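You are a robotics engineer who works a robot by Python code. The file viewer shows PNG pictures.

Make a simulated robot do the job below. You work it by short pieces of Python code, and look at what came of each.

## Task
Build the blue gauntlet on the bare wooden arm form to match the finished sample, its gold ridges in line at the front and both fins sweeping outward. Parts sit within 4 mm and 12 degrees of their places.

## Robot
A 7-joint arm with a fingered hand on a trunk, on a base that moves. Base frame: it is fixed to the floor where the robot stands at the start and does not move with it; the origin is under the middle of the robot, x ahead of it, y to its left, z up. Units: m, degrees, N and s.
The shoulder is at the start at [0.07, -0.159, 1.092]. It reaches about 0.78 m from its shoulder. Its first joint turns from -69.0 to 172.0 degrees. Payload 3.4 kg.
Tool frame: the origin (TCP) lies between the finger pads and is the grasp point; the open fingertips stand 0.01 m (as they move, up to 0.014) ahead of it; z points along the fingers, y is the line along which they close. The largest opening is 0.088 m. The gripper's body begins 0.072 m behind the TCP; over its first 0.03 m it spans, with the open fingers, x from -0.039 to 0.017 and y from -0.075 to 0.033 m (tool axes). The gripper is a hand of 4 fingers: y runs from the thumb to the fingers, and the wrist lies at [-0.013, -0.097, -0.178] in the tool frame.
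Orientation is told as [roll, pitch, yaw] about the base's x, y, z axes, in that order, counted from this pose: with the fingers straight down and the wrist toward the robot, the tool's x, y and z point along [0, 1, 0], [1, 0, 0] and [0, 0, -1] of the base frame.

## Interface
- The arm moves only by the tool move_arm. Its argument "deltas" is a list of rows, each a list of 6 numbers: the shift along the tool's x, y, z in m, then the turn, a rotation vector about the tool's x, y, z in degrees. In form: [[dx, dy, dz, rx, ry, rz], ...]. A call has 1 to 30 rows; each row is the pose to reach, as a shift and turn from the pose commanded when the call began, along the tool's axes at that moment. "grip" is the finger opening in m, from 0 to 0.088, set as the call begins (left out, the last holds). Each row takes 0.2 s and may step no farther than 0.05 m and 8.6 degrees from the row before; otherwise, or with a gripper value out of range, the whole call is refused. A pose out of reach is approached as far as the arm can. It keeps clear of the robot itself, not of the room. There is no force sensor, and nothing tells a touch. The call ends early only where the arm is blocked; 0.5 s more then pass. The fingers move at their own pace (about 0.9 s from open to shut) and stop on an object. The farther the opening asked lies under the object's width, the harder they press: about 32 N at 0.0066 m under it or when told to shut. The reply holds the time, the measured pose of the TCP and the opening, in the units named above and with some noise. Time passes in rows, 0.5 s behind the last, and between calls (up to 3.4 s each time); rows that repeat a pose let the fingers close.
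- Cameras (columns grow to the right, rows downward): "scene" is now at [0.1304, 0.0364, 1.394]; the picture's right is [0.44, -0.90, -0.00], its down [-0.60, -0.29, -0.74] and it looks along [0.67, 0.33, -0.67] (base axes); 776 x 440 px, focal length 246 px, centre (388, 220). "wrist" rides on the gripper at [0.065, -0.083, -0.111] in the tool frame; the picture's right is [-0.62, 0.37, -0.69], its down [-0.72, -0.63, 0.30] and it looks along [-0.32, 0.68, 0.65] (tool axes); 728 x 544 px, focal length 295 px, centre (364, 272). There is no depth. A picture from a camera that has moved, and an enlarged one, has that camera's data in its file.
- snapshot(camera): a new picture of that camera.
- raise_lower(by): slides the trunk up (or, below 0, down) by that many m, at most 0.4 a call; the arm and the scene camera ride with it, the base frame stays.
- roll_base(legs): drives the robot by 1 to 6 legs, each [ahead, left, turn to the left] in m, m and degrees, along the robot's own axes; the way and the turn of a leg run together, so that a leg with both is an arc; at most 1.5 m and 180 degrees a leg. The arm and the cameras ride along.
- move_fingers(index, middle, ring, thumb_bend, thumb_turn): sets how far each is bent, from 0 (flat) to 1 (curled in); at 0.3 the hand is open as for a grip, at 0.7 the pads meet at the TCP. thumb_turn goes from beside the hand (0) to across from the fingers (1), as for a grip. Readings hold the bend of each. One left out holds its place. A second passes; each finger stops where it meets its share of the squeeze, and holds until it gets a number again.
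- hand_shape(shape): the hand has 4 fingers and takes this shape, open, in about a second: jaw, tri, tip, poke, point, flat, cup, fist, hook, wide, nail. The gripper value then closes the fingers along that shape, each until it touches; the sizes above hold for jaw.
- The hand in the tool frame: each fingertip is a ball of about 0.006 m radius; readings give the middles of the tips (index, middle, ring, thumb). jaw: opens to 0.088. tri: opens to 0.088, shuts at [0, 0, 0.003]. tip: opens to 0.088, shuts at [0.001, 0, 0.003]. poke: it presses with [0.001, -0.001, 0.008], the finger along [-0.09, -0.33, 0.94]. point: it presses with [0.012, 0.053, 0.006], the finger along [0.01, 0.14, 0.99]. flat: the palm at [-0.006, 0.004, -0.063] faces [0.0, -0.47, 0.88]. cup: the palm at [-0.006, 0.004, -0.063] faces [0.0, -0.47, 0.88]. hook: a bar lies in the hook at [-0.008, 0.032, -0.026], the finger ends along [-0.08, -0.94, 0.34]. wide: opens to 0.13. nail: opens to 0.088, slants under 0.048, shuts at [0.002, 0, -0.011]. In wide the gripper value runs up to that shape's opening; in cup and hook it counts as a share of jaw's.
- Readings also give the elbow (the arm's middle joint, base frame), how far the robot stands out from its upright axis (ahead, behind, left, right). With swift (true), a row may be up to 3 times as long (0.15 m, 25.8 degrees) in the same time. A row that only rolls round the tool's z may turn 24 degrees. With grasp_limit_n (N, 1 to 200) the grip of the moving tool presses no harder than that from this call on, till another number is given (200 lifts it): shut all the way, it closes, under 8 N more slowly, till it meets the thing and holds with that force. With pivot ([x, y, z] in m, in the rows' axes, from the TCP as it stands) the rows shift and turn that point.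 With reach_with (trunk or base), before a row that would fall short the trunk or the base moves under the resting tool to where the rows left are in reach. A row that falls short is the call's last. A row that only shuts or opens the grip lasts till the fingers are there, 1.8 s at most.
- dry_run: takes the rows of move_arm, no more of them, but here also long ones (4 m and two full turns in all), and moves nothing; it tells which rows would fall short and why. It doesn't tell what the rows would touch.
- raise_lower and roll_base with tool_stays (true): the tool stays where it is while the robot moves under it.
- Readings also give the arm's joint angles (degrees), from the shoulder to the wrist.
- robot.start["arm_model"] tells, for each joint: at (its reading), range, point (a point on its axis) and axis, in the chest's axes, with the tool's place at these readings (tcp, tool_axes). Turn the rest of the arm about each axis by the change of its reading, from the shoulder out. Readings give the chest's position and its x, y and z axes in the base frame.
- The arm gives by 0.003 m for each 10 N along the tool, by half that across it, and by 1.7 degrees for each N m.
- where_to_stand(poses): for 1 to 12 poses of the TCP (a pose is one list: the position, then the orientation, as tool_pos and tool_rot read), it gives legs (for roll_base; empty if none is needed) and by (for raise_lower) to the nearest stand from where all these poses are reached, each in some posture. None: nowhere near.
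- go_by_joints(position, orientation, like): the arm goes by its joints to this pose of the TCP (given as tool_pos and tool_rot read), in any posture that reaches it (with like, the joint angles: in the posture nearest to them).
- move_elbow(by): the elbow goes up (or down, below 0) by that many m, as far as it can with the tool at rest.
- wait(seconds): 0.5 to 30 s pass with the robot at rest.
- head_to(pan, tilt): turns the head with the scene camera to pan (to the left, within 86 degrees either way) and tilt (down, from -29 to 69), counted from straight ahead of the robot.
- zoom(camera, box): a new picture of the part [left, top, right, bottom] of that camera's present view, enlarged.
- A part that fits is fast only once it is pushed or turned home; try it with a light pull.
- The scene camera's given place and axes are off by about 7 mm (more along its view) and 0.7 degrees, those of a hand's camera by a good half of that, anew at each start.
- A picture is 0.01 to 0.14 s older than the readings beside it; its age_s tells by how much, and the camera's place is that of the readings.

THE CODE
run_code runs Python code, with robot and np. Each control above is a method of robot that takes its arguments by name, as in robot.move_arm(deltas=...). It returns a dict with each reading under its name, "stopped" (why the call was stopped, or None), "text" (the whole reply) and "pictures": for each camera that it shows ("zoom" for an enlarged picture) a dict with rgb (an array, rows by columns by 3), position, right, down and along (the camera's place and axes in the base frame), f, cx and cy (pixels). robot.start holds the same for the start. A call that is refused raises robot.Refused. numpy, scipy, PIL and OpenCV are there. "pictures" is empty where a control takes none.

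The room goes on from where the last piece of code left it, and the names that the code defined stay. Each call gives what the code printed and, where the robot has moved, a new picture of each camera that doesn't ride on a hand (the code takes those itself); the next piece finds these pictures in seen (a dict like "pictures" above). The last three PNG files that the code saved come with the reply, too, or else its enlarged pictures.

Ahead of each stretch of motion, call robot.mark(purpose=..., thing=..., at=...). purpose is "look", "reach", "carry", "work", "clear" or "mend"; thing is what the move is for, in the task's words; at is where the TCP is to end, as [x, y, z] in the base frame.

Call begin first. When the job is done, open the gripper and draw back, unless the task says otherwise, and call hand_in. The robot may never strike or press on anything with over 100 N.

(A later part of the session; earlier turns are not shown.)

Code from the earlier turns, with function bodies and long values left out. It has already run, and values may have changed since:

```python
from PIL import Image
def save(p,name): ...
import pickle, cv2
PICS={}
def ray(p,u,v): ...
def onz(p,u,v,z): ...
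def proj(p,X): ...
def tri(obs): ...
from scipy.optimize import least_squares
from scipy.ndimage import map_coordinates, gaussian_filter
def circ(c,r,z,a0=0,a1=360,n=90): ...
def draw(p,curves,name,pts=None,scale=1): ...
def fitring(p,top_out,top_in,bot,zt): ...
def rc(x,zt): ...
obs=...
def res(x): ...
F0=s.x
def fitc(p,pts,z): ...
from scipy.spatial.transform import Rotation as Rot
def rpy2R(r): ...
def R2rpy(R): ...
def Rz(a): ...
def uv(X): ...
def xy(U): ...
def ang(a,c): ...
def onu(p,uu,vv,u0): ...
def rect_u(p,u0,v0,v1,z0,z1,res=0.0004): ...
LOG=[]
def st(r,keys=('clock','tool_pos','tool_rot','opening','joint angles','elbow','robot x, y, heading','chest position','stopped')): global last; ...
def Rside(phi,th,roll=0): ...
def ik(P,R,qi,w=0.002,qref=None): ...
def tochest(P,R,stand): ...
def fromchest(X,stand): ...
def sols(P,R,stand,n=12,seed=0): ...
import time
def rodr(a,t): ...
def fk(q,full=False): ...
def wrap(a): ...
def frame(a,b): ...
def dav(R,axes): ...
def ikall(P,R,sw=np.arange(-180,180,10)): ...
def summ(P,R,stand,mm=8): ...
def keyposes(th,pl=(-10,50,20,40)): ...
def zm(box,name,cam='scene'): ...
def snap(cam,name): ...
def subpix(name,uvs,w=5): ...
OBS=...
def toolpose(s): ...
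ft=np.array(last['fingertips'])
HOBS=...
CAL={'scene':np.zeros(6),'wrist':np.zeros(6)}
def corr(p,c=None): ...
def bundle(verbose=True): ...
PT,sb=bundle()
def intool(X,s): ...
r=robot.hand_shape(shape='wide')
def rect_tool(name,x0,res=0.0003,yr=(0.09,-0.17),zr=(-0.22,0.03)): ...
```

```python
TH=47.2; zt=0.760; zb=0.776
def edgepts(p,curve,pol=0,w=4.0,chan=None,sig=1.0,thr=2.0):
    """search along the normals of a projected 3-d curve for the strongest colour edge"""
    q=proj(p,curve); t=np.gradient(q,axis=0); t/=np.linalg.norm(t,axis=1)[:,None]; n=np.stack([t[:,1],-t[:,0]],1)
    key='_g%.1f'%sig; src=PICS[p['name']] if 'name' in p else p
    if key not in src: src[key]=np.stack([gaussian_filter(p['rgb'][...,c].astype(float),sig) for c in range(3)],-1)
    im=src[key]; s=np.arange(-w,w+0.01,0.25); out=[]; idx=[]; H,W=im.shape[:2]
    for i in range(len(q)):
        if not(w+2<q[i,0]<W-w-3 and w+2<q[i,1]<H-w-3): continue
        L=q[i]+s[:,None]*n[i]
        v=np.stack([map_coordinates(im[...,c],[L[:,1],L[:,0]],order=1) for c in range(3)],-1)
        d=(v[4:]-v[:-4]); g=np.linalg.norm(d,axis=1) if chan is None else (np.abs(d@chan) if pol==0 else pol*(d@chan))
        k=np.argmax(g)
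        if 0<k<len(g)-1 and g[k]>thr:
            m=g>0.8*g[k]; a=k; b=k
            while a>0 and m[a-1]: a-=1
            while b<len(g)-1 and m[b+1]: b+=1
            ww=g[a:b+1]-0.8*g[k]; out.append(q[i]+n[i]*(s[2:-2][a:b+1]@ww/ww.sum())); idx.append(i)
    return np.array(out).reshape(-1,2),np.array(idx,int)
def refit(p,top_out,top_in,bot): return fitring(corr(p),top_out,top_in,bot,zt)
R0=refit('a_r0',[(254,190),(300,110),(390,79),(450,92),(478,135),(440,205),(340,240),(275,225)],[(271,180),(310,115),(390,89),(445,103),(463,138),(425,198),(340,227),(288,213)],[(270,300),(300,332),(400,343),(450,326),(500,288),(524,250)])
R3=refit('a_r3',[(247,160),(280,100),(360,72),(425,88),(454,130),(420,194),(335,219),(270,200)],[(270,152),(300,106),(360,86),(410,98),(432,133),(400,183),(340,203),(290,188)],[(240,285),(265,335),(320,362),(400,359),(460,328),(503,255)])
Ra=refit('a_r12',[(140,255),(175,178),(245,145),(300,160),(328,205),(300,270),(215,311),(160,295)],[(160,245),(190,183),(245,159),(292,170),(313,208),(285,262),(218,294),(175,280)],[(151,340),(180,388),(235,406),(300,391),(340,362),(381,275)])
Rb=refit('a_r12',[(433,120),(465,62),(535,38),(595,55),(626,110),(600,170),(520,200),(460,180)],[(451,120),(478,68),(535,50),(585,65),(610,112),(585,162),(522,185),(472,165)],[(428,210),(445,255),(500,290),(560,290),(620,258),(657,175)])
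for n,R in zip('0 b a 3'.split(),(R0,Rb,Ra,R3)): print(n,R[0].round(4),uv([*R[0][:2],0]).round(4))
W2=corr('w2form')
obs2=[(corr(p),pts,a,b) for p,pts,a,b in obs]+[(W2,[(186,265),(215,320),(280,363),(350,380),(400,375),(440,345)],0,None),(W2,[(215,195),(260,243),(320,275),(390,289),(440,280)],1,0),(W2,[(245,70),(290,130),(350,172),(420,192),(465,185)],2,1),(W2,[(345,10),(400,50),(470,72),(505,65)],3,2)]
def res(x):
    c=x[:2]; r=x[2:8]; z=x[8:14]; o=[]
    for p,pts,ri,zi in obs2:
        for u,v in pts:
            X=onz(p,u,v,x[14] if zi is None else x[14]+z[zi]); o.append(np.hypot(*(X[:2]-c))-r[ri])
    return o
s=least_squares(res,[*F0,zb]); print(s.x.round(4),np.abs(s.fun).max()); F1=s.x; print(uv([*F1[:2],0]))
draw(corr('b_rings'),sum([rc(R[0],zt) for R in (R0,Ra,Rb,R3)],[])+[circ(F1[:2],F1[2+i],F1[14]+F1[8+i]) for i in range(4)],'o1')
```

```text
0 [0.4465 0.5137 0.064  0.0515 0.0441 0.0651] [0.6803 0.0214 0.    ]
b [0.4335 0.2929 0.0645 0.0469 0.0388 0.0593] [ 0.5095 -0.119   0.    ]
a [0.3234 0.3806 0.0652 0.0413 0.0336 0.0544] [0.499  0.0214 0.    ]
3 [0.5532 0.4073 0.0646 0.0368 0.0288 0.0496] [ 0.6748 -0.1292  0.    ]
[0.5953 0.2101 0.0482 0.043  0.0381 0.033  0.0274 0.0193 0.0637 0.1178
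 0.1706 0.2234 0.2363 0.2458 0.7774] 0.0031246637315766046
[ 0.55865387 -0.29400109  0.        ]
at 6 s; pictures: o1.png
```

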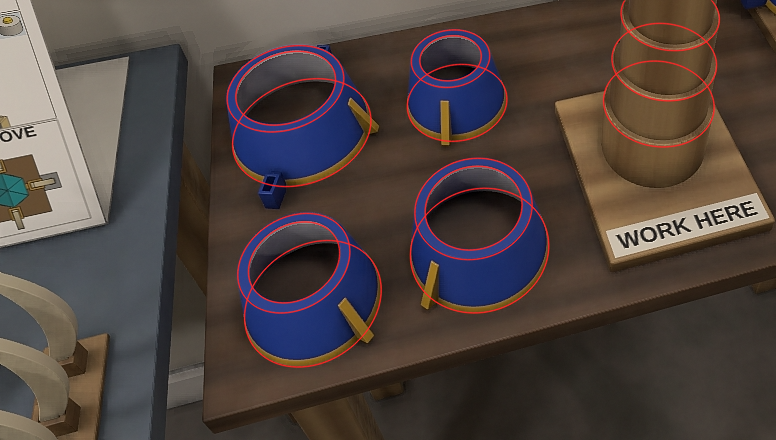

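```python
HJ={'index':[[.009,.025,-.066],[.008,.0385,-.0285],[.007,.0465,-.008],[.005,.049,.002]],
    'middle':[[-.011,.028,-.068],[-.010,.041,-.030],[-.009,.0475,-.008],[-.009,.050,.0025]],
    'ring':[[-.030,.026,-.066],[-.026,.040,-.030],[-.024,.0475,-.010],[-.023,.050,0]],
    'thumb':[[.006,-.026,-.081],[0,-.035,-.042],[0,-.0447,-.016],[0,-.0494,.0003]]}
HW={'index':[[.009,.025,-.066],[.008,.054,-.0393],[.0064,.0645,-.021],[.0052,.0689,-.0102]],
    'middle':[[-.011,.028,-.068],[-.010,.057,-.042],[-.009,.066,-.021],[-.0086,.0703,-.0099]],
    'ring':[[-.030,.026,-.066],[-.026,.053,-.040],[-.024,.063,-.022],[-.0235,.0675,-.012]],
    'thumb':[[.006,-.026,-.081],[-.003,-.037,-.0434],[0,-.055,-.023],[0,-.0697,-.0113]]}
RAD={'index':[.008,.007,.0065,.006],'middle':[.008,.007,.0065,.006],'ring':[.008,.007,.0065,.006],'thumb':[.016,.010,.0075,.006]}
def finger(f,t,n=12):
    J=np.array(HJ[f])*(1-t)+np.array(HW[f])*t; s=np.linspace(0,3,3*n+1)
    return np.stack([np.interp(s,range(4),J[:,i]) for i in range(3)],-1),np.interp(s,range(4),RAD[f]),s
def cone_d(X,rt,H=0.065,sl=0.19):  # ring frame, z=0 at the bottom
    rho=np.hypot(X[:,0],X[:,1]); z=np.clip(((X[:,2]-H)-(rho-rt)*sl)/(1+sl*sl)+H,0,H); r=rt+(H-z)*sl
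    top=(X[:,2]>H)&(rho<rt); r=np.where(top,rho,r); z=np.where(top,H,z)
    dv=np.stack([(rho-r)*X[:,0]/rho,(rho-r)*X[:,1]/rho,X[:,2]-z],-1); d=np.linalg.norm(dv,axis=1)
    ins=(X[:,2]<H)&(rho<rt+(H-X[:,2])*sl); return np.where(ins,-d,d),dv/np.maximum(d,1e-9)[:,None]
def simgrasp(rt,back,h,th,side=0):
    R=Rside(0,th); P=np.array([-back,side,h]); out=[]
    for f in HJ:
        for t in np.arange(1,-1,-0.01):
            X,r,s=finger(f,t); X=X@R.T+P; d,n=cone_d(X,rt); k=np.argmin(d-r)
            if t==1: cl=(d-r)[k]
            if (d-r)[k]<=0: break
        out.append(f'{f}: t={t:.2f} s={s[k]:.2f} z={(X[k]-n[k]*r[k])[2]:.3f} wedge={np.degrees(np.arccos(abs(n[k,1]))):.0f} clear={cl*1000:.0f}')
    return ' | '.join(out)
for rt in (0.0515,0.047,0.042,0.037):
    for back,h in ((0.008,0.052),(0.014,0.052),(0.02,0.052),(0.012,0.056)):
        print(rt,back,h,simgrasp(rt,back,h,35))
```

```text
0.0515 0.008 0.052 index: t=0.51 s=1.92 z=0.065 wedge=24 clear=10 | middle: t=0.44 s=2.83 z=0.046 wedge=19 clear=13 | ring: t=0.43 s=3.00 z=0.035 wedge=26 clear=12 | thumb: t=1.00 s=1.50 z=0.065 wedge=50 clear=-0
0.0515 0.014 0.052 index: t=0.42 s=2.50 z=0.060 wedge=20 clear=12 | middle: t=0.37 s=3.00 z=0.045 wedge=22 clear=15 | ring: t=0.31 s=3.00 z=0.034 wedge=30 clear=14 | thumb: t=0.64 s=1.75 z=0.065 wedge=38 clear=3
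0.0515 0.02 0.052 index: t=0.34 s=3.00 z=0.056 wedge=21 clear=15 | middle: t=0.27 s=3.00 z=0.044 wedge=27 clear=17 | ring: t=0.17 s=3.00 z=0.033 wedge=35 clear=17 | thumb: t=0.34 s=2.17 z=0.060 wedge=35 clear=7
0.0515 0.012 0.056 index: t=0.41 s=2.42 z=0.065 wedge=19 clear=13 | middle: t=0.36 s=3.00 z=0.049 wedge=21 clear=15 | ring: t=0.32 s=3.00 z=0.038 wedge=29 clear=14 | thumb: t=0.61 s=1.92 z=0.065 wedge=41 clear=4
0.047 0.008 0.052 index: t=0.31 s=1.83 z=0.065 wedge=23 clear=14 | middle: t=0.25 s=2.92 z=0.044 wedge=18 clear=17 | ring: t=0.22 s=3.00 z=0.033 wedge=26 clear=16 | thumb: t=0.54 s=1.67 z=0.065 wedge=37 clear=4
0.047 0.014 0.052 index: t=0.22 s=2.67 z=0.058 wedge=18 clear=17 | middle: t=0.18 s=3.00 z=0.043 wedge=22 clear=19 | ring: t=0.10 s=3.00 z=0.033 wedge=30 clear=19 | thumb: t=0.24 s=2.17 z=0.059 wedge=30 clear=7
0.047 0.02 0.052 index: t=0.15 s=3.00 z=0.055 wedge=21 clear=19 | middle: t=0.09 s=3.00 z=0.043 wedge=27 clear=21 | ring: t=-0.05 s=3.00 z=0.032 wedge=35 clear=22 | thumb: t=0.10 s=2.92 z=0.052 wedge=25 clear=11
0.047 0.012 0.056 index: t=0.21 s=2.42 z=0.064 wedge=18 clear=17 | middle: t=0.17 s=3.00 z=0.047 wedge=20 clear=19 | ring: t=0.11 s=3.00 z=0.037 wedge=29 clear=19 | thumb: t=0.26 s=2.00 z=0.065 wedge=31 clear=8
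0.042 0.008 0.052 index: t=0.08 s=1.75 z=0.065 wedge=21 clear=19 | middle: t=0.04 s=3.00 z=0.042 wedge=17 clear=22 | ring: t=-0.01 s=3.00 z=0.032 wedge=25 clear=21 | thumb: t=0.08 s=2.17 z=0.059 wedge=25 clear=8
0.042 0.014 0.052 index: t=-0.00 s=2.83 z=0.055 wedge=16 clear=22 | middle: t=-0.03 s=3.00 z=0.042 wedge=22 clear=24 | ring: t=-0.13 s=3.00 z=0.031 wedge=30 clear=24 | thumb: t=-0.03 s=2.92 z=0.051 wedge=20 clear=12
0.042 0.02 0.052 index: t=-0.06 s=3.00 z=0.053 wedge=20 clear=24 | middle: t=-0.12 s=3.00 z=0.041 wedge=27 clear=26 | ring: t=-0.28 s=3.00 z=0.030 wedge=35 clear=27 | thumb: t=-0.11 s=3.00 z=0.050 wedge=24 clear=16
0.042 0.012 0.056 index: t=-0.01 s=2.58 z=0.061 wedge=16 clear=22 | middle: t=-0.04 s=3.00 z=0.046 wedge=20 clear=24 | ring: t=-0.13 s=3.00 z=0.035 wedge=29 clear=24 | thumb: t=-0.04 s=2.75 z=0.057 wedge=20 clear=12
0.037 0.008 0.052 index: t=-0.16 s=1.67 z=0.064 wedge=22 clear=24 | middle: t=-0.18 s=3.00 z=0.041 wedge=16 clear=27 | ring: t=-0.25 s=3.00 z=0.030 wedge=25 clear=26 | thumb: t=-0.20 s=2.92 z=0.050 wedge=14 clear=13
0.037 0.014 0.052 index: t=-0.22 s=2.92 z=0.053 wedge=15 clear=26 | middle: t=-0.24 s=3.00 z=0.040 wedge=21 clear=29 | ring: t=-0.37 s=3.00 z=0.030 wedge=30 clear=29 | thumb: t=-0.25 s=3.00 z=0.049 wedge=18 clear=17
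0.037 0.02 0.052 index: t=-0.28 s=3.00 z=0.052 wedge=19 clear=29 | middle: t=-0.33 s=3.00 z=0.040 wedge=27 clear=31 | ring: t=-0.51 s=3.00 z=0.029 wedge=36 clear=32 | thumb: t=-0.33 s=3.00 z=0.049 wedge=24 clear=21
0.037 0.012 0.056 index: t=-0.24 s=2.67 z=0.059 wedge=14 clear=27 | middle: t=-0.25 s=3.00 z=0.044 wedge=19 clear=29 | ring: t=-0.36 s=3.00 z=0.034 wedge=28 clear=29 | thumb: t=-0.26 s=3.00 z=0.053 wedge=16 clear=17
at 6 s; pictures: none, as the robot has not moved
```

```python
for back,side,h in ((0.019,0.004,0.053),(0.019,0.008,0.053),(0.016,0.006,0.053),(0.022,0.006,0.053)):
    print(back,side,h,simgrasp(0.0515,back,h,35,side))
def curstand(s=None):
    s=s or last; c=uv(s['chest position']); a=s['chest axes'][0]; return (c[0],c[1],np.degrees(np.arctan2(a[1],a[0]))-TH,c[2])
stand=curstand(); print(stand)
qc=np.array(last['joint angles'])
def jpath(qa,qb,n=11):
    for t in np.linspace(0,1,n):
        q=qa+(qb-qa)*t; P,R,pts,_=fk(q,True); print(round(t,1),'tcp',fromchest(P,stand).round(3),'wrist',fromchest(pts[5],stand).round(2),'elbow',fromchest(pts[3],stand).round(2),'z',(Rz(stand[2])@R[:,2]).round(2))
for P,R in (([0.56,-0.06,1.04],Rside(60,35)),):
    for s,q,m,e in ikall(*tochest(P,R,stand),sw=np.arange(30,130,15)):
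        if q[5]>0 and q[0]>30: print(s,q.round(0),round(m))
    qb=[x[1] for x in ikall(*tochest(P,R,stand),sw=[75]) if x[1][5]>0 and x[1][0]>30][0]
    jpath(qc,qb)
```

```text
0.019 0.004 0.053 index: t=0.51 s=3.00 z=0.058 wedge=22 clear=11 | middle: t=0.43 s=3.00 z=0.046 wedge=28 clear=13 | ring: t=0.34 s=3.00 z=0.035 wedge=36 clear=14 | thumb: t=0.15 s=2.58 z=0.056 wedge=27 clear=9
0.019 0.008 0.053 index: t=0.67 s=3.00 z=0.060 wedge=24 clear=7 | middle: t=0.58 s=3.00 z=0.047 wedge=29 clear=10 | ring: t=0.49 s=3.00 z=0.036 wedge=38 clear=11 | thumb: t=-0.02 s=3.00 z=0.052 wedge=21 clear=12
0.016 0.006 0.053 index: t=0.63 s=2.75 z=0.061 wedge=22 clear=8 | middle: t=0.56 s=3.00 z=0.047 wedge=26 clear=10 | ring: t=0.49 s=3.00 z=0.036 wedge=35 clear=11 | thumb: t=0.12 s=2.42 z=0.058 wedge=26 clear=9
0.022 0.006 0.053 index: t=0.54 s=3.00 z=0.059 wedge=25 clear=10 | middle: t=0.45 s=3.00 z=0.046 wedge=31 clear=13 | ring: t=0.33 s=3.00 z=0.035 wedge=39 clear=14 | thumb: t=0.01 s=3.00 z=0.052 wedge=24 clear=13
(np.float64(0.02036599016437451), np.float64(-0.06114308173967519), np.float64(-1.4261630386611728), np.float64(1.0919))
30 [151.  20.  29. 123.  27.  30.  16.] 19
45 [143.  31.  40. 123.  36.  37.  -4.] 21
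60 [131.  40.  53. 123.  40.  45. -19.] 21
75 [115.  46.  71. 123.  41.  54. -32.] 21
90 [ 95.  48.  93. 123.  40.  62. -44.] 21
105 [ 76.  45. 113. 123.  36.  70. -55.] 21
120 [ 60.  38. 130. 123.  32.  77. -66.] 17
0.0 tcp [ 0.387 -0.543  1.07 ] wrist [ 0.29 -0.55  1.25] elbow [ 0.08 -0.5   1.05] z [ 0. -0. -1.]
0.1 tcp [ 0.439 -0.473  1.109] wrist [ 0.31 -0.52  1.26] elbow [ 0.09 -0.5   1.08] z [ 0.2   0.06 -0.98]
0.2 tcp [ 0.474 -0.391  1.146] wrist [ 0.34 -0.48  1.27] elbow [ 0.1 -0.5  1.1] z [ 0.33  0.22 -0.92]
0.3 tcp [ 0.493 -0.31   1.181] wrist [ 0.36 -0.44  1.27] elbow [ 0.12 -0.5   1.12] z [ 0.39  0.42 -0.82]
0.4 tcp [ 0.504 -0.238  1.212] wrist [ 0.38 -0.39  1.26] elbow [ 0.14 -0.49  1.14] z [ 0.38  0.62 -0.68]
0.5 tcp [ 0.514 -0.182  1.234] wrist [ 0.4  -0.35  1.25] elbow [ 0.16 -0.48  1.16] z [ 0.35  0.77 -0.53]
0.6 tcp [ 0.531 -0.14   1.243] wrist [ 0.41 -0.3   1.23] elbow [ 0.18 -0.47  1.17] z [ 0.34  0.86 -0.38]
0.7 tcp [ 0.552 -0.11   1.228] wrist [ 0.42 -0.26  1.21] elbow [ 0.21 -0.46  1.17] z [ 0.37  0.88 -0.29]
0.8 tcp [ 0.572 -0.087  1.187] wrist [ 0.42 -0.22  1.19] elbow [ 0.23 -0.45  1.18] z [ 0.42  0.86 -0.29]
0.9 tcp [ 0.579 -0.07   1.121] wrist [ 0.41 -0.18  1.16] elbow [ 0.26 -0.43  1.18] z [ 0.45  0.8  -0.39]
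1.0 tcp [ 0.56 -0.06  1.04] wrist [ 0.4  -0.14  1.13] elbow [ 0.28 -0.41  1.17] z [ 0.41  0.71 -0.58]
at 6 s; pictures: none, as the robot has not moved
```

```python
def ridge_ang(name,pt,c,z): X=onz(corr(name),*pt,z); return wrap(ang(X,c)-TH-180)
for n,R,p,pt in (('R0',R0,'a_r0',(537,237)),('R3',R3,'a_r3',(349,376)),('Ra',Ra,'a_r12',(368,351)),('Rb',Rb,'a_r12',(457,291))): print(n,ridge_ang(p,pt,R[0],zt+0.002))
CMD={}
def B(P,R): return xy(P),Rz(TH)@R
P=np.array([0.60,-0.075,0.99]); R=Rside(55,35)
qb=[x[1] for x in ikall(*tochest(P,R,stand),sw=[70]) if x[1][5]>0 and x[1][0]>30][0]; print(qb.round(0))
jpath(qc,qb,6)
Pb,Rb_=B(P,R)
robot.mark(purpose='reach',thing='largest blue gauntlet plate',at=[float(a) for a in Pb])
r=robot.go_by_joints(position=[float(a) for a in Pb],orientation=[float(a) for a in R2rpy(Rb_)],like=[float(a) for a in qb]); st(r)
CMD['P'],CMD['R']=P,R
def meas(s=None):
    P,R=toolpose(s or last); return uv(P),Rz(-TH)@R
print(meas()[0]-P,np.degrees(Rot.from_matrix(meas()[1]@R.T).as_rotvec()))
snap('wrist','w4')
```

```text
R0 69.0493707214348
R3 -21.146920451585288
Ra 41.1790184154259
Rb -51.43709020660225
[112.  42.  63. 115.  31.  51. -22.]
0.0 tcp [ 0.387 -0.543  1.07 ] wrist [ 0.29 -0.55  1.25] elbow [ 0.08 -0.5   1.05] z [ 0. -0. -1.]
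0.2 tcp [ 0.481 -0.4    1.133] wrist [ 0.35 -0.48  1.26] elbow [ 0.1  -0.5   1.11] z [ 0.29  0.2  -0.93]
0.4 tcp [ 0.526 -0.252  1.181] wrist [ 0.4  -0.4   1.25] elbow [ 0.14 -0.49  1.15] z [ 0.35  0.58 -0.74]
0.6 tcp [ 0.564 -0.151  1.196] wrist [ 0.44 -0.31  1.21] elbow [ 0.19 -0.47  1.17] z [ 0.33  0.82 -0.46]
0.8 tcp [ 0.608 -0.097  1.134] wrist [ 0.45 -0.22  1.15] elbow [ 0.25 -0.43  1.18] z [ 0.42  0.84 -0.35]
1.0 tcp [ 0.6   -0.075  0.99 ] wrist [ 0.43 -0.14  1.08] elbow [ 0.3  -0.39  1.17] z [ 0.47  0.67 -0.58]
clock: 10.5; tool_pos: [0.4625, 0.3902, 0.9913]; tool_rot: [55.3, 0.0, 12.0]; opening: 0.1296; joint angles: [114.6, 40.2, 59.9, 115.4, 30.9, 50.2, -18.8]; elbow: [0.4854, -0.0446, 1.1734]; robot x, y, heading: [0.0571, -0.0261, 45.6]; chest position: [0.0594, -0.0253, 1.093]; stopped: None
[0.000543   0.00076793 0.0013    ] [ 0.24544504 -0.17250166 -0.19999954]
at 11 s; pictures: scene, w4.png
```

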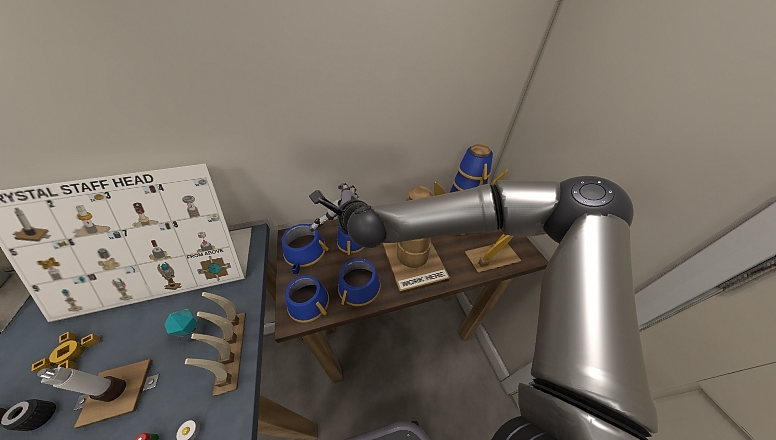

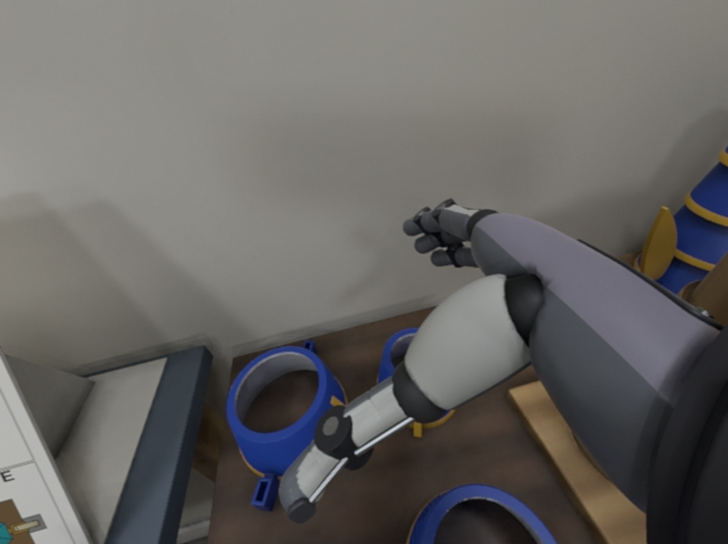

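```python
zm([200,320,450,544],'w4z',cam='wrist'); zm([270,175,400,285],'d_hand')
ft=np.array(last['fingertips']); Pm,Rm=toolpose(last)
draw(corr('w4z'),rc(R0[0],zt)+rc(R3[0],zt),'o1',pts=ft@Rm.T+Pm)
draw(corr('d_hand'),rc(R0[0],zt)+rc(Rb[0],zt),'o2',pts=ft@Rm.T+Pm)
save(PICS['w4z'],'w4z.png')
```

```text
at 11 s; pictures: o1.png, o2.png, w4z.png
```

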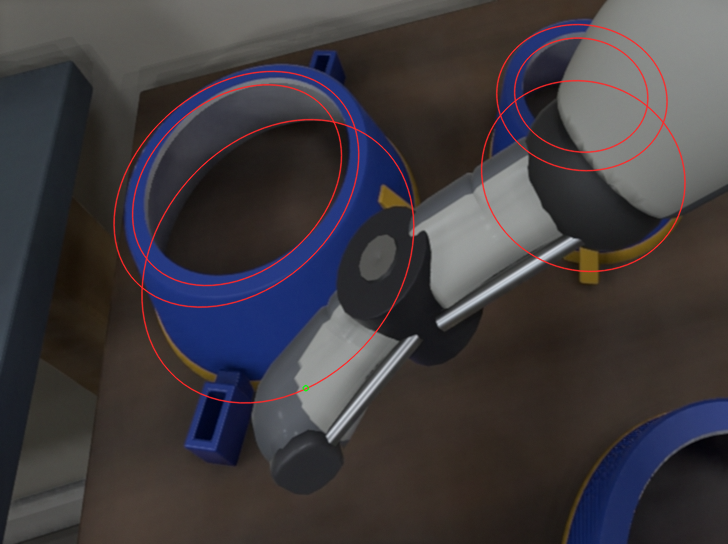

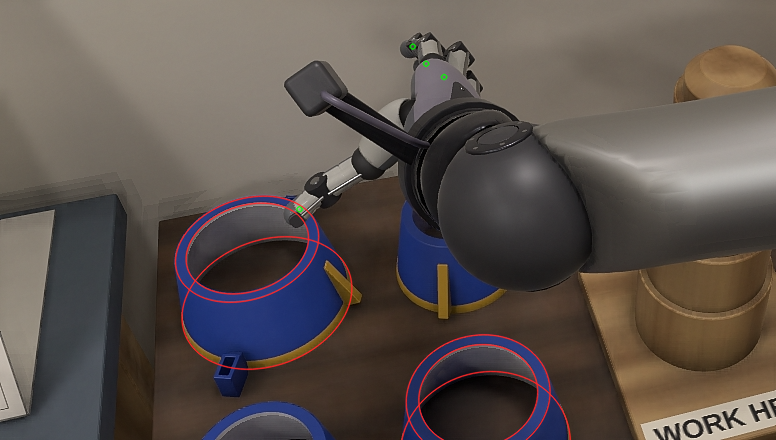

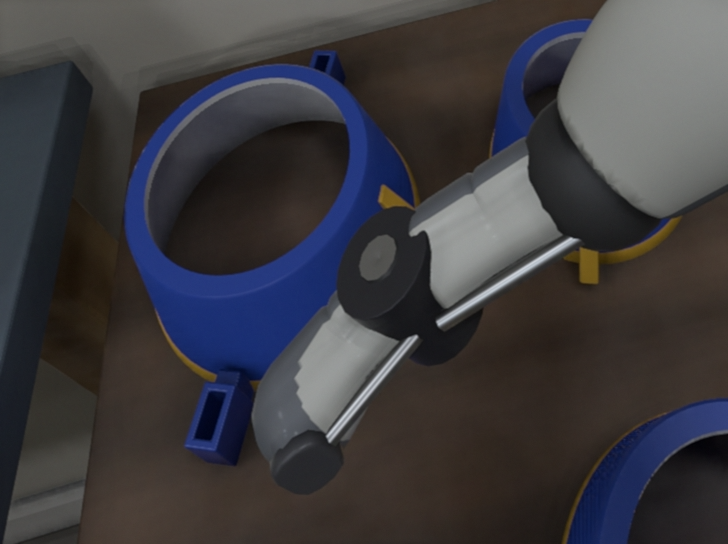

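```python
for k in PICS: PICS[k]['name']=k
def cres(p,px,C,r,n=np.array([0,0,1.])):
    """signed image distance (in m at the object) of pixels from a projected circle"""
    px=np.asarray(px,float); n=n/np.linalg.norm(n)
    d=p['along']+np.outer((px[:,0]-p['cx'])/p['f'],p['right'])+np.outer((px[:,1]-p['cy'])/p['f'],p['down'])
    X=p['position']+d*(((C-p['position'])@n)/(d@n))[:,None]; e=X-C; e/=np.linalg.norm(e,axis=1)[:,None]
    for it in range(2):
        Y=C+r*e; T=np.cross(n,e); a=proj(p,Y); b=(proj(p,Y+T*1e-4)-a)/1e-4; bl=np.linalg.norm(b,axis=1); tn=b/bl[:,None]
        if it==0:
            s=np.clip(((px-a)*tn).sum(1)/bl/r,-0.3,0.3); e=e*np.cos(s)[:,None]+T*np.sin(s)[:,None]
    dist=(Y-p['position'])@p['along']
    return ((px-a)[:,0]*tn[:,1]-(px-a)[:,1]*tn[:,0])*dist/p['f']
def snapell(name,pts,w=3.0,dense=True,thr=4):
    """snap hand-picked outline points to edges along a smooth curve through them"""
    from scipy.interpolate import splprep,splev
    pts=np.array(pts,float); p=PICS[name]
    tck,u=splprep(pts.T,s=0,k=min(3,len(pts)-1)); uu=np.linspace(0,1,len(pts)*3); q=np.array(splev(uu,tck)).T
    fake=dict(p); fake.update(position=np.zeros(3),right=np.array([1.,0,0]),down=np.array([0,1.,0]),along=np.array([0,0,1.]),f=1,cx=0,cy=0)
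    return edgepts(fake,np.c_[q,np.ones(len(q))],w=w,thr=thr)[0]
PAR={'zt':0.760,'H':0.0645,'zb':0.7774}
for n,R in zip(('R0','Rb','Ra','R3'),(R0,Rb,Ra,R3)):
    PAR.update({n+'x':R[0][0],n+'y':R[0][1],n+'ro':R[0][3],n+'ri':R[0][4],n+'rb':R[0][5]})
PAR.update(Fx=F1[0],Fy=F1[1]); 
for i in range(6): PAR['Fr%d'%i]=F1[2+i]; PAR['Fz%d'%i]=F1[8+i]
def cdef(key,A):
    o,k=key
    if o=='F': return np.array([A['Fx'],A['Fy'],A['zb']+(0 if k[1] is None else A['Fz%d'%k[1]])]),A['Fr%d'%k[0]]
    return np.array([A[o+'x'],A[o+'y'],A['zt']+(0.0005 if k=='rb' else A['H'])]),A[o+k]
COBS=[]
def addc(name,key,pts,w=3.5,sg=0.0005):
    q=snapell(name,pts,w) if w else np.array(pts,float)
    if len(q): COBS.append((name,key,q,sg*np.sqrt(max(1,len(q)/6))))
addc('w4z',('R0','ri'),[(150,215),(165,255),(210,275),(270,260),(325,212),(349,155),(340,110),(300,82),(250,82),(195,118),(160,170),(147,200)],5)
addc('w4z',('R0','ro'),[(126,215),(135,168),(170,112),(215,78),(270,65),(305,66)],4)
addc('a_r0',('R0','ri'),[(271,180),(285,140),(310,115),(350,96),(390,89),(445,103),(463,138),(450,172),(425,198),(385,218),(340,227),(288,213),(273,190)],4)
addc('a_r0',('R0','ro'),[(254,190),(265,150),(300,110),(345,87),(390,79),(415,80)],4)
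addc('a_r0',('R0','rb'),[(400,343),(450,326),(500,288),(520,258)],4)
addc('w4z',('R0','rb'),[(157,320),(172,348),(195,370),(215,381)],4)
for p,pts,a,b in obs: addc(p['name'],('F',(a,b)),pts,0)
for p,pts,a,b in obs2[len(obs):]: addc('w2form',('F',(a,b)),pts,0)
addc('a_r3',('R3','ri'),[(270,152),(280,125),(300,106),(360,86),(410,98),(432,133),(424,160),(400,183),(340,203),(290,188),(273,165)],4)
addc('a_r3',('R3','ro'),[(247,160),(256,127),(280,100),(320,79),(360,72),(425,88)],4)
addc('a_r3',('R3','rb'),[(375,364),(400,359),(460,328),(492,290)],4)
addc('w4z',('R3','ri'),[(528,108),(525,85),(537,58),(560,39),(580,33)],4)
addc('w4z',('R3','ro'),[(503,85),(515,55),(545,28),(585,19)],4)
addc('a_r12',('Ra','ri'),[(160,245),(170,210),(190,183),(245,159),(292,170),(313,208),(305,237),(285,262),(218,294),(175,280),(162,258)],4)
addc('a_r12',('Ra','ro'),[(140,255),(150,212),(175,178),(210,155),(245,145),(300,160)],4)
addc('a_r12',('Ra','rb'),[(155,352),(180,388),(235,406),(300,391),(335,366)],4)
addc('a_r12',('Rb','ri'),[(451,120),(459,92),(478,68),(535,50),(585,65),(610,112),(603,140),(585,162),(522,185),(472,165),(454,135)],4)
addc('a_r12',('Rb','ro'),[(433,120),(443,88),(465,62),(500,43),(535,38),(595,55)],4)
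addc('a_r12',('Rb','rb'),[(485,286),(520,294),(560,290),(620,258),(650,212)],4)
OBS.update({'tBL':[('w4z',142,93),('d_hand',159,221),('b_rings',213,65),('a_r0',221,131)],
 'sock1':[('w4z',186,447),('a_r0',323,362)],'sock2':[('w4z',221,450),('a_r0',351,364)],
 'r3a':[('w4z',581,283),('a_r3',338,376),('d_hand',439,318)],'r3b':[('w4z',598,283),('a_r3',360,376),('d_hand',451,318)]})
HOBS=[h for h in HOBS if h[3][1]>0]
HOBS+=[('c_hand',153,192,np.array([0.0052,0.0689,-0.0102]),0.001),('c_hand',181,189,np.array([-0.0086,0.0703,-0.0099]),0.0015),('c_hand',207,184,np.array([-0.0235,0.0675,-0.012]),0.0015),
 ('w3hand',388,107,np.array([0.0052,0.0689,-0.0102]),0.0007),('w3hand',413,139,np.array([-0.0086,0.0703,-0.0099]),0.0007),('w3hand',436,168,np.array([-0.0235,0.0675,-0.012]),0.0007),
 ('d_hand',409,48,np.array(last['fingertips'][0]),0.001)]
ADJ={}
def grp(n):
    p=PICS[n]; return p['cam']+str(np.round(p['position'],4))+str(np.round(p['along'],3))
def corr(p,c=None,adj=None):
    if isinstance(p,str): p=PICS[p]
    c=CAL[p['cam']] if c is None else c
    c=c+(ADJ.get(grp(p['name']),0) if adj is None else adj) if 'name' in p else c
    Rc=np.stack([p['right'],p['down'],p['along']],1); U,_,Vt=np.linalg.svd(Rc); Rc=U@Vt
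    R2=Rc@Rot.from_rotvec(c[3:]).as_matrix(); q=dict(p); q.update(position=np.array(p['position'])+Rc@c[:3],right=R2[:,0],down=R2[:,1],along=R2[:,2]); return q
def bundle(show=()):
    global PT
    keys=list(OBS); X0=np.array([tri([(corr(n),u,v) for n,u,v in OBS[k]])[0] for k in keys]); pk=list(PAR); p0=np.array([PAR[k] for k in pk])
    names=sorted({o[0] for k in keys for o in OBS[k]}|{h[0] for h in HOBS}|{c[0] for c in COBS}); G={n:grp(n) for n in names}; gs=sorted(set(G.values())); ng=len(gs); npar=len(pk)
    HP=[(lambda P,R:P+R@h[3])(*toolpose(PICS[h[0]]['state'])) for h in HOBS]
    def res(x):
        cal={'scene':x[:6],'wrist':x[6:12]}; ad=x[12:12+6*ng].reshape(-1,6); pv=x[12+6*ng:12+6*ng+npar]; A=dict(zip(pk,pv)); X=x[12+6*ng+npar:].reshape(-1,3)
        C={n:corr(n,cal[PICS[n]['cam']],ad[gs.index(G[n])]) for n in names}; o=[]
        for k,Xk in zip(keys,X):
            for n,u,v in OBS[k]:
                p=C[n]; d=np.linalg.norm(Xk-p['position']); o.append((proj(p,Xk)[0]-[u,v])/p['f']*d/0.0007)
        for (n,u,v,pt,sg),Xk in zip(HOBS,HP):
            p=C[n]; d=np.linalg.norm(Xk-p['position']); o.append((proj(p,Xk)[0]-[u,v])/p['f']*d/sg)
        for n,key,q,sg in COBS: o.append(cres(C[n],q,*cdef(key,A))/sg)
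        o+=[x[:3]/[0.005,0.005,0.008],x[3:6]/0.009,x[6:9]/0.003,x[9:12]/0.005,(ad/[.0003,.0003,.0003,.001,.001,.001]).ravel(),(pv-p0)/0.02]
        zz=np.array([X[keys.index(k),2] for k in ['wTL','wBL','wTR','wBR','sTL','sBL','sTR','sBR']]); o.append((zz-A['zb']-0.0005)/0.0005)
        zz=np.array([X[keys.index(k),2] for k in ['pBL','pFL','pFR']]); o.append((zz-zz.mean())/0.0005)
        zz=np.array([X[keys.index(k),2] for k in ['tFR','tBL']]); o.append((zz-A['zt']+0.0005)/0.001)
        return np.concatenate(o)
    x0=np.concatenate([CAL['scene'],CAL['wrist'],np.concatenate([ADJ.get(g,np.zeros(6)) for g in gs]),p0,X0.ravel()])
    s=least_squares(res,x0,x_scale=0.01,loss='soft_l1',max_nfev=25); x=s.x
    CAL['scene']=x[:6]; CAL['wrist']=x[6:12]; ADJ.update(zip(gs,x[12:12+6*ng].reshape(-1,6))); PAR.update(zip(pk,x[12+6*ng:12+6*ng+npar])); PT=dict(zip(keys,x[12+6*ng+npar:].reshape(-1,3)))
    sd=np.sqrt(np.diag(np.linalg.inv(s.jac.T@s.jac))); SD=dict(zip(pk,sd[12+6*ng:]))
    print('rms',np.sqrt(np.mean(s.fun**2)).round(2),'max',np.abs(s.fun).max().round(1))
    for c in CAL: print(c,(CAL[c][:3]*1000).round(1),np.degrees(CAL[c][3:]).round(2))
    print({k:round(float(v),4) for k,v in PAR.items() if k[-1] not in 'xy'})
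    for o in ('R0','Rb','Ra','R3','F'): print(o,uv([PAR[o+'x'],PAR[o+'y'],0])[:2].round(4),'sd',round(SD[o+'x']*1000,1),round(SD[o+'y']*1000,1))
    print('sd zt',SD['zt'])
    for k in show: print(k,uv(PT[k]).round(4))
t=time.time(); bundle(['tBL','tFR','sock1','sock2','wBL','wBR']); print(time.time()-t)
def ringc(o): return [circ(C,r,C[2]) for C,r in (cdef((o,k),PAR) for k in ('ro','ri','rb'))]
draw(corr('w4z'),ringc('R0')+ringc('R3')+ringc('Rb'),'o1')
```

```text
rms 0.68 max 6.1
scene [ 6.8 -1.4  5. ] [ 0.03  0.33 -0.42]
wrist [-3.5  3.7  2.9] [-0.16 -0.24  0.09]
{'zt': 0.762, 'H': 0.0646, 'zb': 0.7811, 'R0ro': 0.0517, 'R0ri': 0.0434, 'R0rb': 0.0645, 'Rbro': 0.0465, 'Rbri': 0.0387, 'Rbrb': 0.0595, 'Raro': 0.0416, 'Rari': 0.0336, 'Rarb': 0.0545, 'R3ro': 0.037, 'R3ri': 0.0284, 'R3rb': 0.0493, 'Fr0': 0.048, 'Fz0': 0.0634, 'Fr1': 0.0426, 'Fz1': 0.1167, 'Fr2': 0.0377, 'Fz2': 0.1693, 'Fr3': 0.0329, 'Fz3': 0.2219, 'Fr4': 0.0274, 'Fz4': 0.2347, 'Fr5': 0.0191, 'Fz5': 0.244}
R0 [0.6802 0.0184] sd 1.2 1.5
Rb [ 0.5098 -0.1203] sd 1.3 0.9
Ra [0.5006 0.0192] sd 1.1 1.1
R3 [ 0.6737 -0.1313] sd 1.5 1.2
F [ 0.5569 -0.2945] sd 1.5 0.8
sd zt 0.002076388074754067
tBL [0.7899 0.1021 0.7615]
tFR [ 0.422  -0.6913  0.7618]
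sock1 [0.5986 0.0542 0.7869]
sock2 [0.5955 0.0428 0.7833]
wBL [ 0.4568 -0.2247  0.7816]
wBR [ 0.4561 -0.3637  0.7816]
36.229199171066284
at 11 s; pictures: o1.png
```

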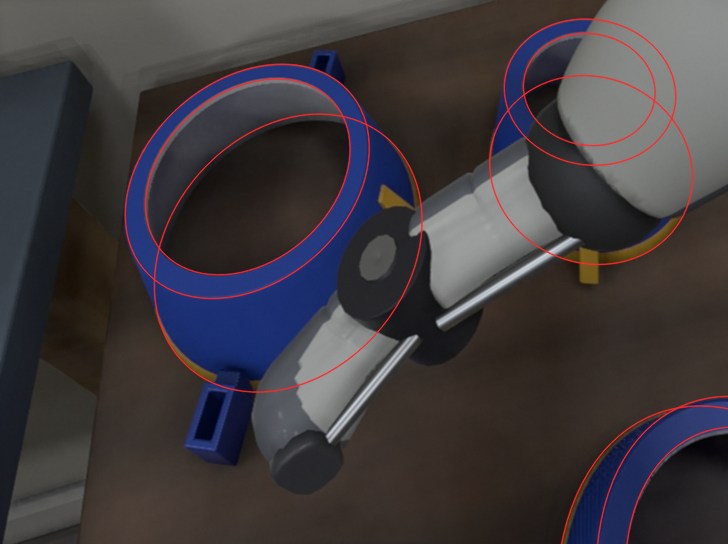

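```python
from scipy.spatial.transform import Slerp
from scipy.interpolate import PchipInterpolator
def path(wps,v=0.035,w=7.0,ease=True,smooth=0.0,vend=0.3):
    """poses along waypoints (table frame); v, w: top step per row"""
    Ps=[CMD['P']]+[np.array(p,float) for p,_ in wps]; Rs=Rot.from_matrix([CMD['R']]+[r for _,r in wps]); n=len(Ps)
    L=[max(np.linalg.norm(Ps[i+1]-Ps[i])/v,np.degrees((Rs[i+1]*Rs[i].inv()).magnitude())/w,1e-3) for i in range(n-1)]
    s=np.r_[0,np.cumsum(L)]; sl=Slerp(s,Rs)
    ss=np.linspace(0,s[-1],400); Pd=PchipInterpolator(s,np.array(Ps))(ss) if (smooth and n>2) else np.stack([np.interp(ss,s,np.array(Ps)[:,i]) for i in range(3)],-1); Rd=sl(ss)
    ds=np.maximum(np.linalg.norm(np.diff(Pd,axis=0),axis=1)/v,np.degrees((Rd[1:]*Rd[:-1].inv()).magnitude())/w)+1e-9; S=np.r_[0,np.cumsum(ds)]; T=S[-1]
    N=max(1,int(np.ceil(T)))
    while True:
        wt=np.ones(N)
        if ease and N>2:
            i=np.arange(N); wt=np.minimum(np.minimum(0.45+0.35*i,vend+0.3*(N-1-i)),1)
        if wt.sum()>=T: break
        N+=1
    tt=np.cumsum(wt)/wt.sum()*T; si=np.clip(np.interp(tt,S,ss),0,s[-1])
    return [(np.array([np.interp(x,ss,Pd[:,i]) for i in range(3)]),sl(x).as_matrix()) for x in si]
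def rows(poses):
    return [[*map(float,CMD['R'].T@(P-CMD['P'])),*map(float,np.degrees(Rot.from_matrix(CMD['R'].T@R).as_rotvec()))] for P,R in poses]
def dry(poses):
    r=robot.dry_run(deltas=rows(poses)); print(len(poses),'rows:',r['text'][:600]); return r
def go(poses,purpose=None,thing=None,**kw):
    if purpose: robot.mark(purpose=purpose,thing=thing,at=[round(float(a),4) for a in xy(poses[-1][0])])
    r=robot.move_arm(deltas=rows(poses),**kw); st(r,('clock','opening','joint angles','stopped'))
    if r['stopped']: print(r['text'])
    CMD['P'],CMD['R']=poses[-1]; P,R=meas(); print('at',P.round(4),'err mm',((P-CMD['P'])*1000).round(1),'deg',np.degrees(Rot.from_matrix(R@CMD['R'].T).as_rotvec()).round(2),'elbow',uv(r['elbow']).round(2))
    return r
def cen(o): return uv([PAR[o+'x'],PAR[o+'y'],0])
def grasp_pose(o,phi,th,back,side,h): return cen(o)+Rz(phi)@[-back,side,0]+[0,0,PAR['zt']+h],Rside(phi,th)
G0=grasp_pose('R0',55,35,0.019,0.005,0.053); print(G0[0])
pre=G0[0]+Rz(55)@[-0.018,0,0.05]
ps=path([(pre,G0[1])]); dry(ps)
r=go(ps,'reach','largest blue gauntlet plate')
snap('wrist','w5'); zm([255,205,385,300],'e_hand')
ft=np.array(last['fingertips']); Pm,Rm=toolpose(last)
draw(corr('w5'),ringc('R0')+ringc('R3'),'o1',pts=ft@Rm.T+Pm)
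```

```text
[0.66520984 0.00568667 0.81498405]
7 rows: every row is in reach
fingertips at the last pose, as now bent (base frame): [[0.521, 0.482, 0.876], [0.524, 0.475, 0.864], [0.527, 0.465, 0.854], [0.384, 0.449, 0.872]]
clock: 13.1; opening: 0.1296; joint angles: [94.0, 21.1, 60.7, 90.6, 16.2, 47.3, -8.8]; stopped: None
at [ 0.6552 -0.0095  0.8663] err mm [ 0.3 -0.4  1.3] deg [ 0.25 -0.17 -0.2 ] elbow [ 0.36 -0.31  1.09]
at 13 s; pictures: scene, w5.png, e_hand.png, o1.png
```

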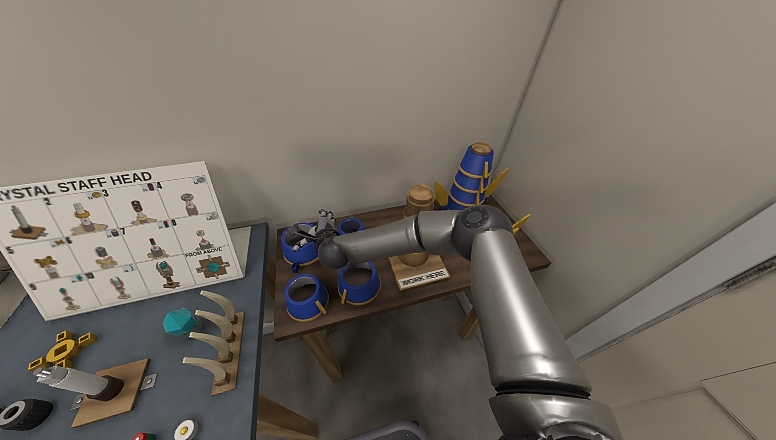

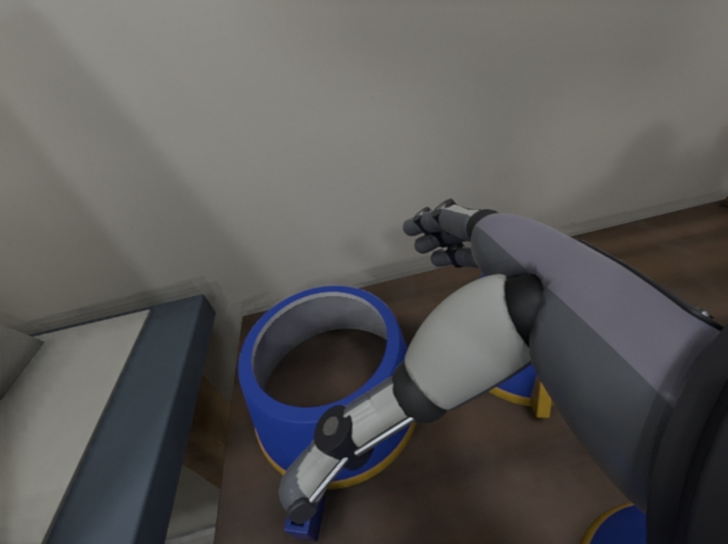

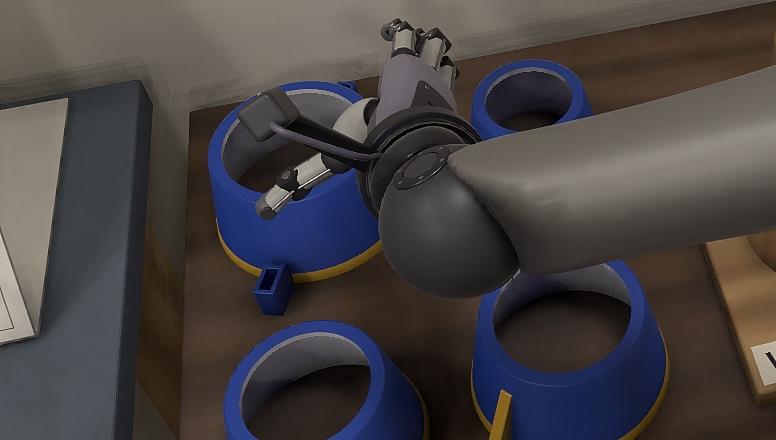

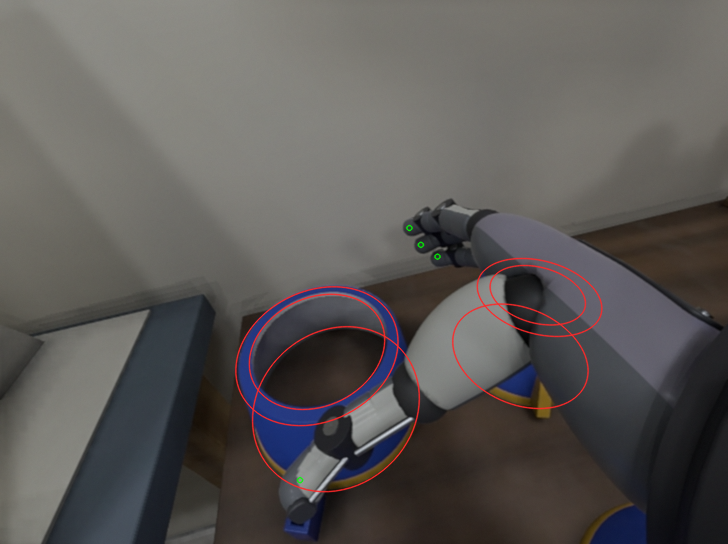

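```python
def zm(box,name,cam='scene'):
    r=robot.zoom(camera=cam,box=box); p=r['pictures']['zoom']; p['cam']=cam; p['name']=name; p['state']=dict(LOG[-1]); PICS[name]=p; save(p,name+'.png'); return p
def snap(cam,name):
    r=robot.snapshot(camera=cam); p=r['pictures'][cam]; p['cam']=cam; p['name']=name; p['state']=dict(LOG[-1]); PICS[name]=p; save(p,name+'.png'); return p
for k in PICS: PICS[k]['name']=k
zm([200,270,450,544],'w5z',cam='wrist')
print(PICS['w5z']['position'],PICS['w5']['position'],PICS['w5z']['along'],PICS['w5']['along'])
```

```text
[0.3817 0.4026 0.9829] [0.3817 0.4026 0.9829] [ 0.5946  0.4885 -0.6385] [ 0.5946  0.4885 -0.6385]
at 13 s; pictures: w5z.png
```

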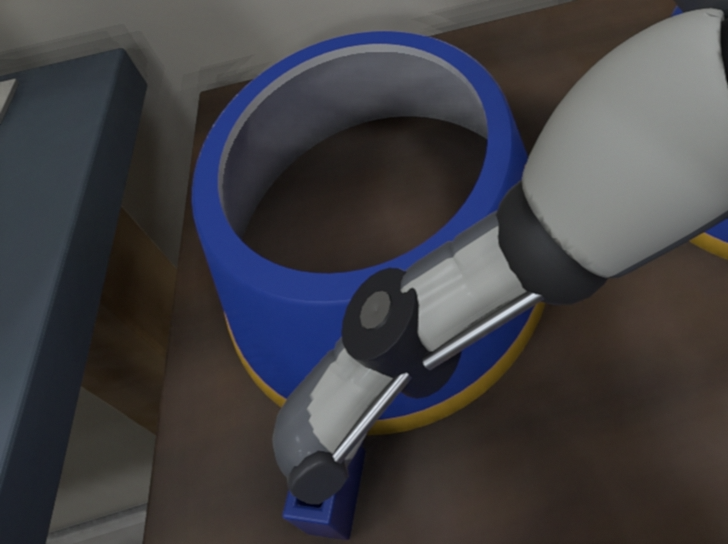

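```python
BLUE=np.array([-0.6,-0.4,1.0])
def circ3(C,r,n=np.array([0,0,1.]),a0=0,a1=360,N=120):
    n=n/np.linalg.norm(n); e1=xy([1,0,0]); e1=e1-n*(e1@n); e1/=np.linalg.norm(e1); e2=np.cross(n,e1); a=np.radians(np.linspace(a0,a1,N))
    return C+r*(np.outer(np.cos(a),e1)+np.outer(np.sin(a),e2))
def blue_edges(name,C,r,kind,n=np.array([0,0,1.]),w=8,a0=0,a1=360,N=120):
    p=corr(name); cv_=circ3(C,r,n,a0,a1,N)
    # normal (t_y,-t_x): find whether it points outward
    q=proj(p,cv_); t=np.gradient(q,axis=0); nn=np.stack([t[:,1],-t[:,0]],1); outw=np.sign(np.sum(nn*(q-proj(p,C))))
    pts,idx=edgepts(p,cv_,pol=outw*(1 if kind=='ri' else -1),w=w,chan=BLUE,thr=8)
    return pts
def showpts(name,ptsl,out,curves=()):
    p=corr(name); im=p['rgb'].copy()
    for c in curves: cv2.polylines(im,[np.round(proj(p,c)*16).astype(np.int32)],False,(255,40,40),1,cv2.LINE_AA,4)
    for pts in ptsl:
        for q in pts: cv2.circle(im,tuple(np.round(q*16).astype(int)),24,(0,255,0),-1,cv2.LINE_AA,4)
    Image.fromarray(im).save(out+'.png')
e1=blue_edges('w5z',*cdef(('R0','ri'),PAR),'ri',w=9); e2=blue_edges('w5z',*cdef(('R0','ro'),PAR),'ro',w=9,a0=-40,a1=110,N=50)
showpts('w5z',[e1,e2],'o1')
COBS+=[('w5z',('R0','ri'),e1[::3],0.0005*2),('w5z',('R0','ro'),e2[::3],0.0005*1.6)]
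addc('w5z',('R0','rb'),[(228,335),(245,372),(278,405)],4); addc('w5z',('R0','rb'),[(375,435),(430,425),(490,390),(530,340)],4)
OBS['tBL'].append(('w5z',200,94)); OBS['sock1'].append(('w5z',283,517)); OBS['sock2'].append(('w5z',329,522))
OBS['sock1'].append(('e_hand',254,292)); OBS['sock2'].append(('e_hand',275,293)); OBS['tBL'].append(('e_hand',190,112))
HOBS.append(('e_hand',389,32,np.array(last['fingertips'][0]),0.001))
bundle(['tBL','sock1','sock2'])
draw(corr('w5z'),ringc('R0'),'o2')
```

```text
rms 0.66 max 6.2
scene [ 6.5 -0.7  6. ] [ 0.12  0.4  -0.4 ]
wrist [-3.9  3.9  2.4] [-0.06 -0.13  0.08]
{'zt': 0.7631, 'H': 0.0648, 'zb': 0.7826, 'R0ro': 0.0514, 'R0ri': 0.0435, 'R0rb': 0.064, 'Rbro': 0.0464, 'Rbri': 0.0385, 'Rbrb': 0.059, 'Raro': 0.0414, 'Rari': 0.0335, 'Rarb': 0.0541, 'R3ro': 0.0369, 'R3ri': 0.0284, 'R3rb': 0.0488, 'Fr0': 0.0479, 'Fz0': 0.0632, 'Fr1': 0.0425, 'Fz1': 0.1163, 'Fr2': 0.0376, 'Fz2': 0.1686, 'Fr3': 0.0328, 'Fz3': 0.221, 'Fr4': 0.0273, 'Fz4': 0.2338, 'Fr5': 0.0191, 'Fz5': 0.243}
R0 [0.6799 0.017 ] sd 1.1 1.2
Rb [ 0.5097 -0.121 ] sd 1.1 0.8
Ra [0.5006 0.0181] sd 1.0 0.9
R3 [ 0.6733 -0.1322] sd 1.3 1.0
F [ 0.5565 -0.2946] sd 1.4 0.7
sd zt 0.0016590566946521833
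tBL [0.7895 0.1004 0.7624]
sock1 [0.599 0.053 0.788]
sock2 [0.5956 0.0415 0.7855]
at 13 s; pictures: o1.png, o2.png
```

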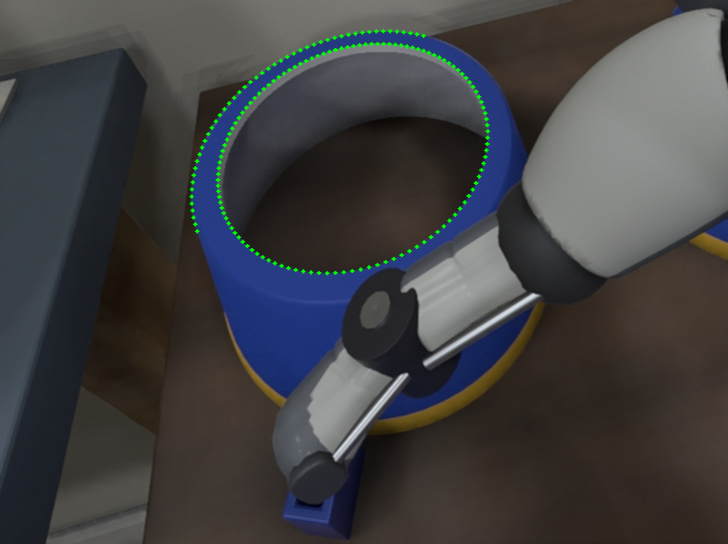

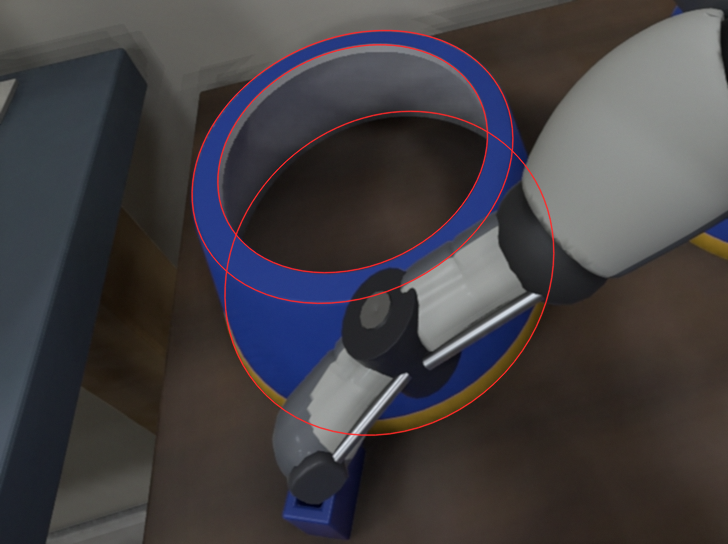

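```python
G0=grasp_pose('R0',55,35,0.018,0.005,0.052)
ps=path([G0],v=0.025)
r=go(ps,'reach','largest blue gauntlet plate')
snap('wrist','w6')
r=go([G0],grip=0.0,grasp_limit_n=14)
print(r['fingertips'],r['bend'])
snap('wrist','w7'); zm([255,205,385,300],'f_hand')
draw(corr('w7'),ringc('R0'),'o1')
```

```text
clock: 14.3; opening: 0.1296; joint angles: [86.7, 15.3, 59.9, 80.2, 10.5, 44.7, -4.9]; stopped: None
at [0.6657 0.0051 0.8156] err mm [ 0.3 -0.1  0.5] deg [ 0.25 -0.17 -0.1 ] elbow [ 0.36 -0.28  1.06]
clock: 17.7; opening: 0.0911; joint angles: [86.6, 15.3, 60.0, 80.1, 10.5, 44.6, -4.9]; stopped: None
at [0.6657 0.0051 0.8156] err mm [ 0.3 -0.1  0.5] deg [ 0.25 -0.17 -0.2 ] elbow [ 0.36 -0.28  1.06]
[[0.005, 0.0507, 0.0006], [-0.0087, 0.0494, 0.0031], [-0.0229, 0.0448, 0.0], [0.0023, -0.0518, 0.0006]] [0.31, 0.31, 0.35, 0.37, 0.96]
at 18 s; pictures: scene, w7.png, f_hand.png, o1.png
```

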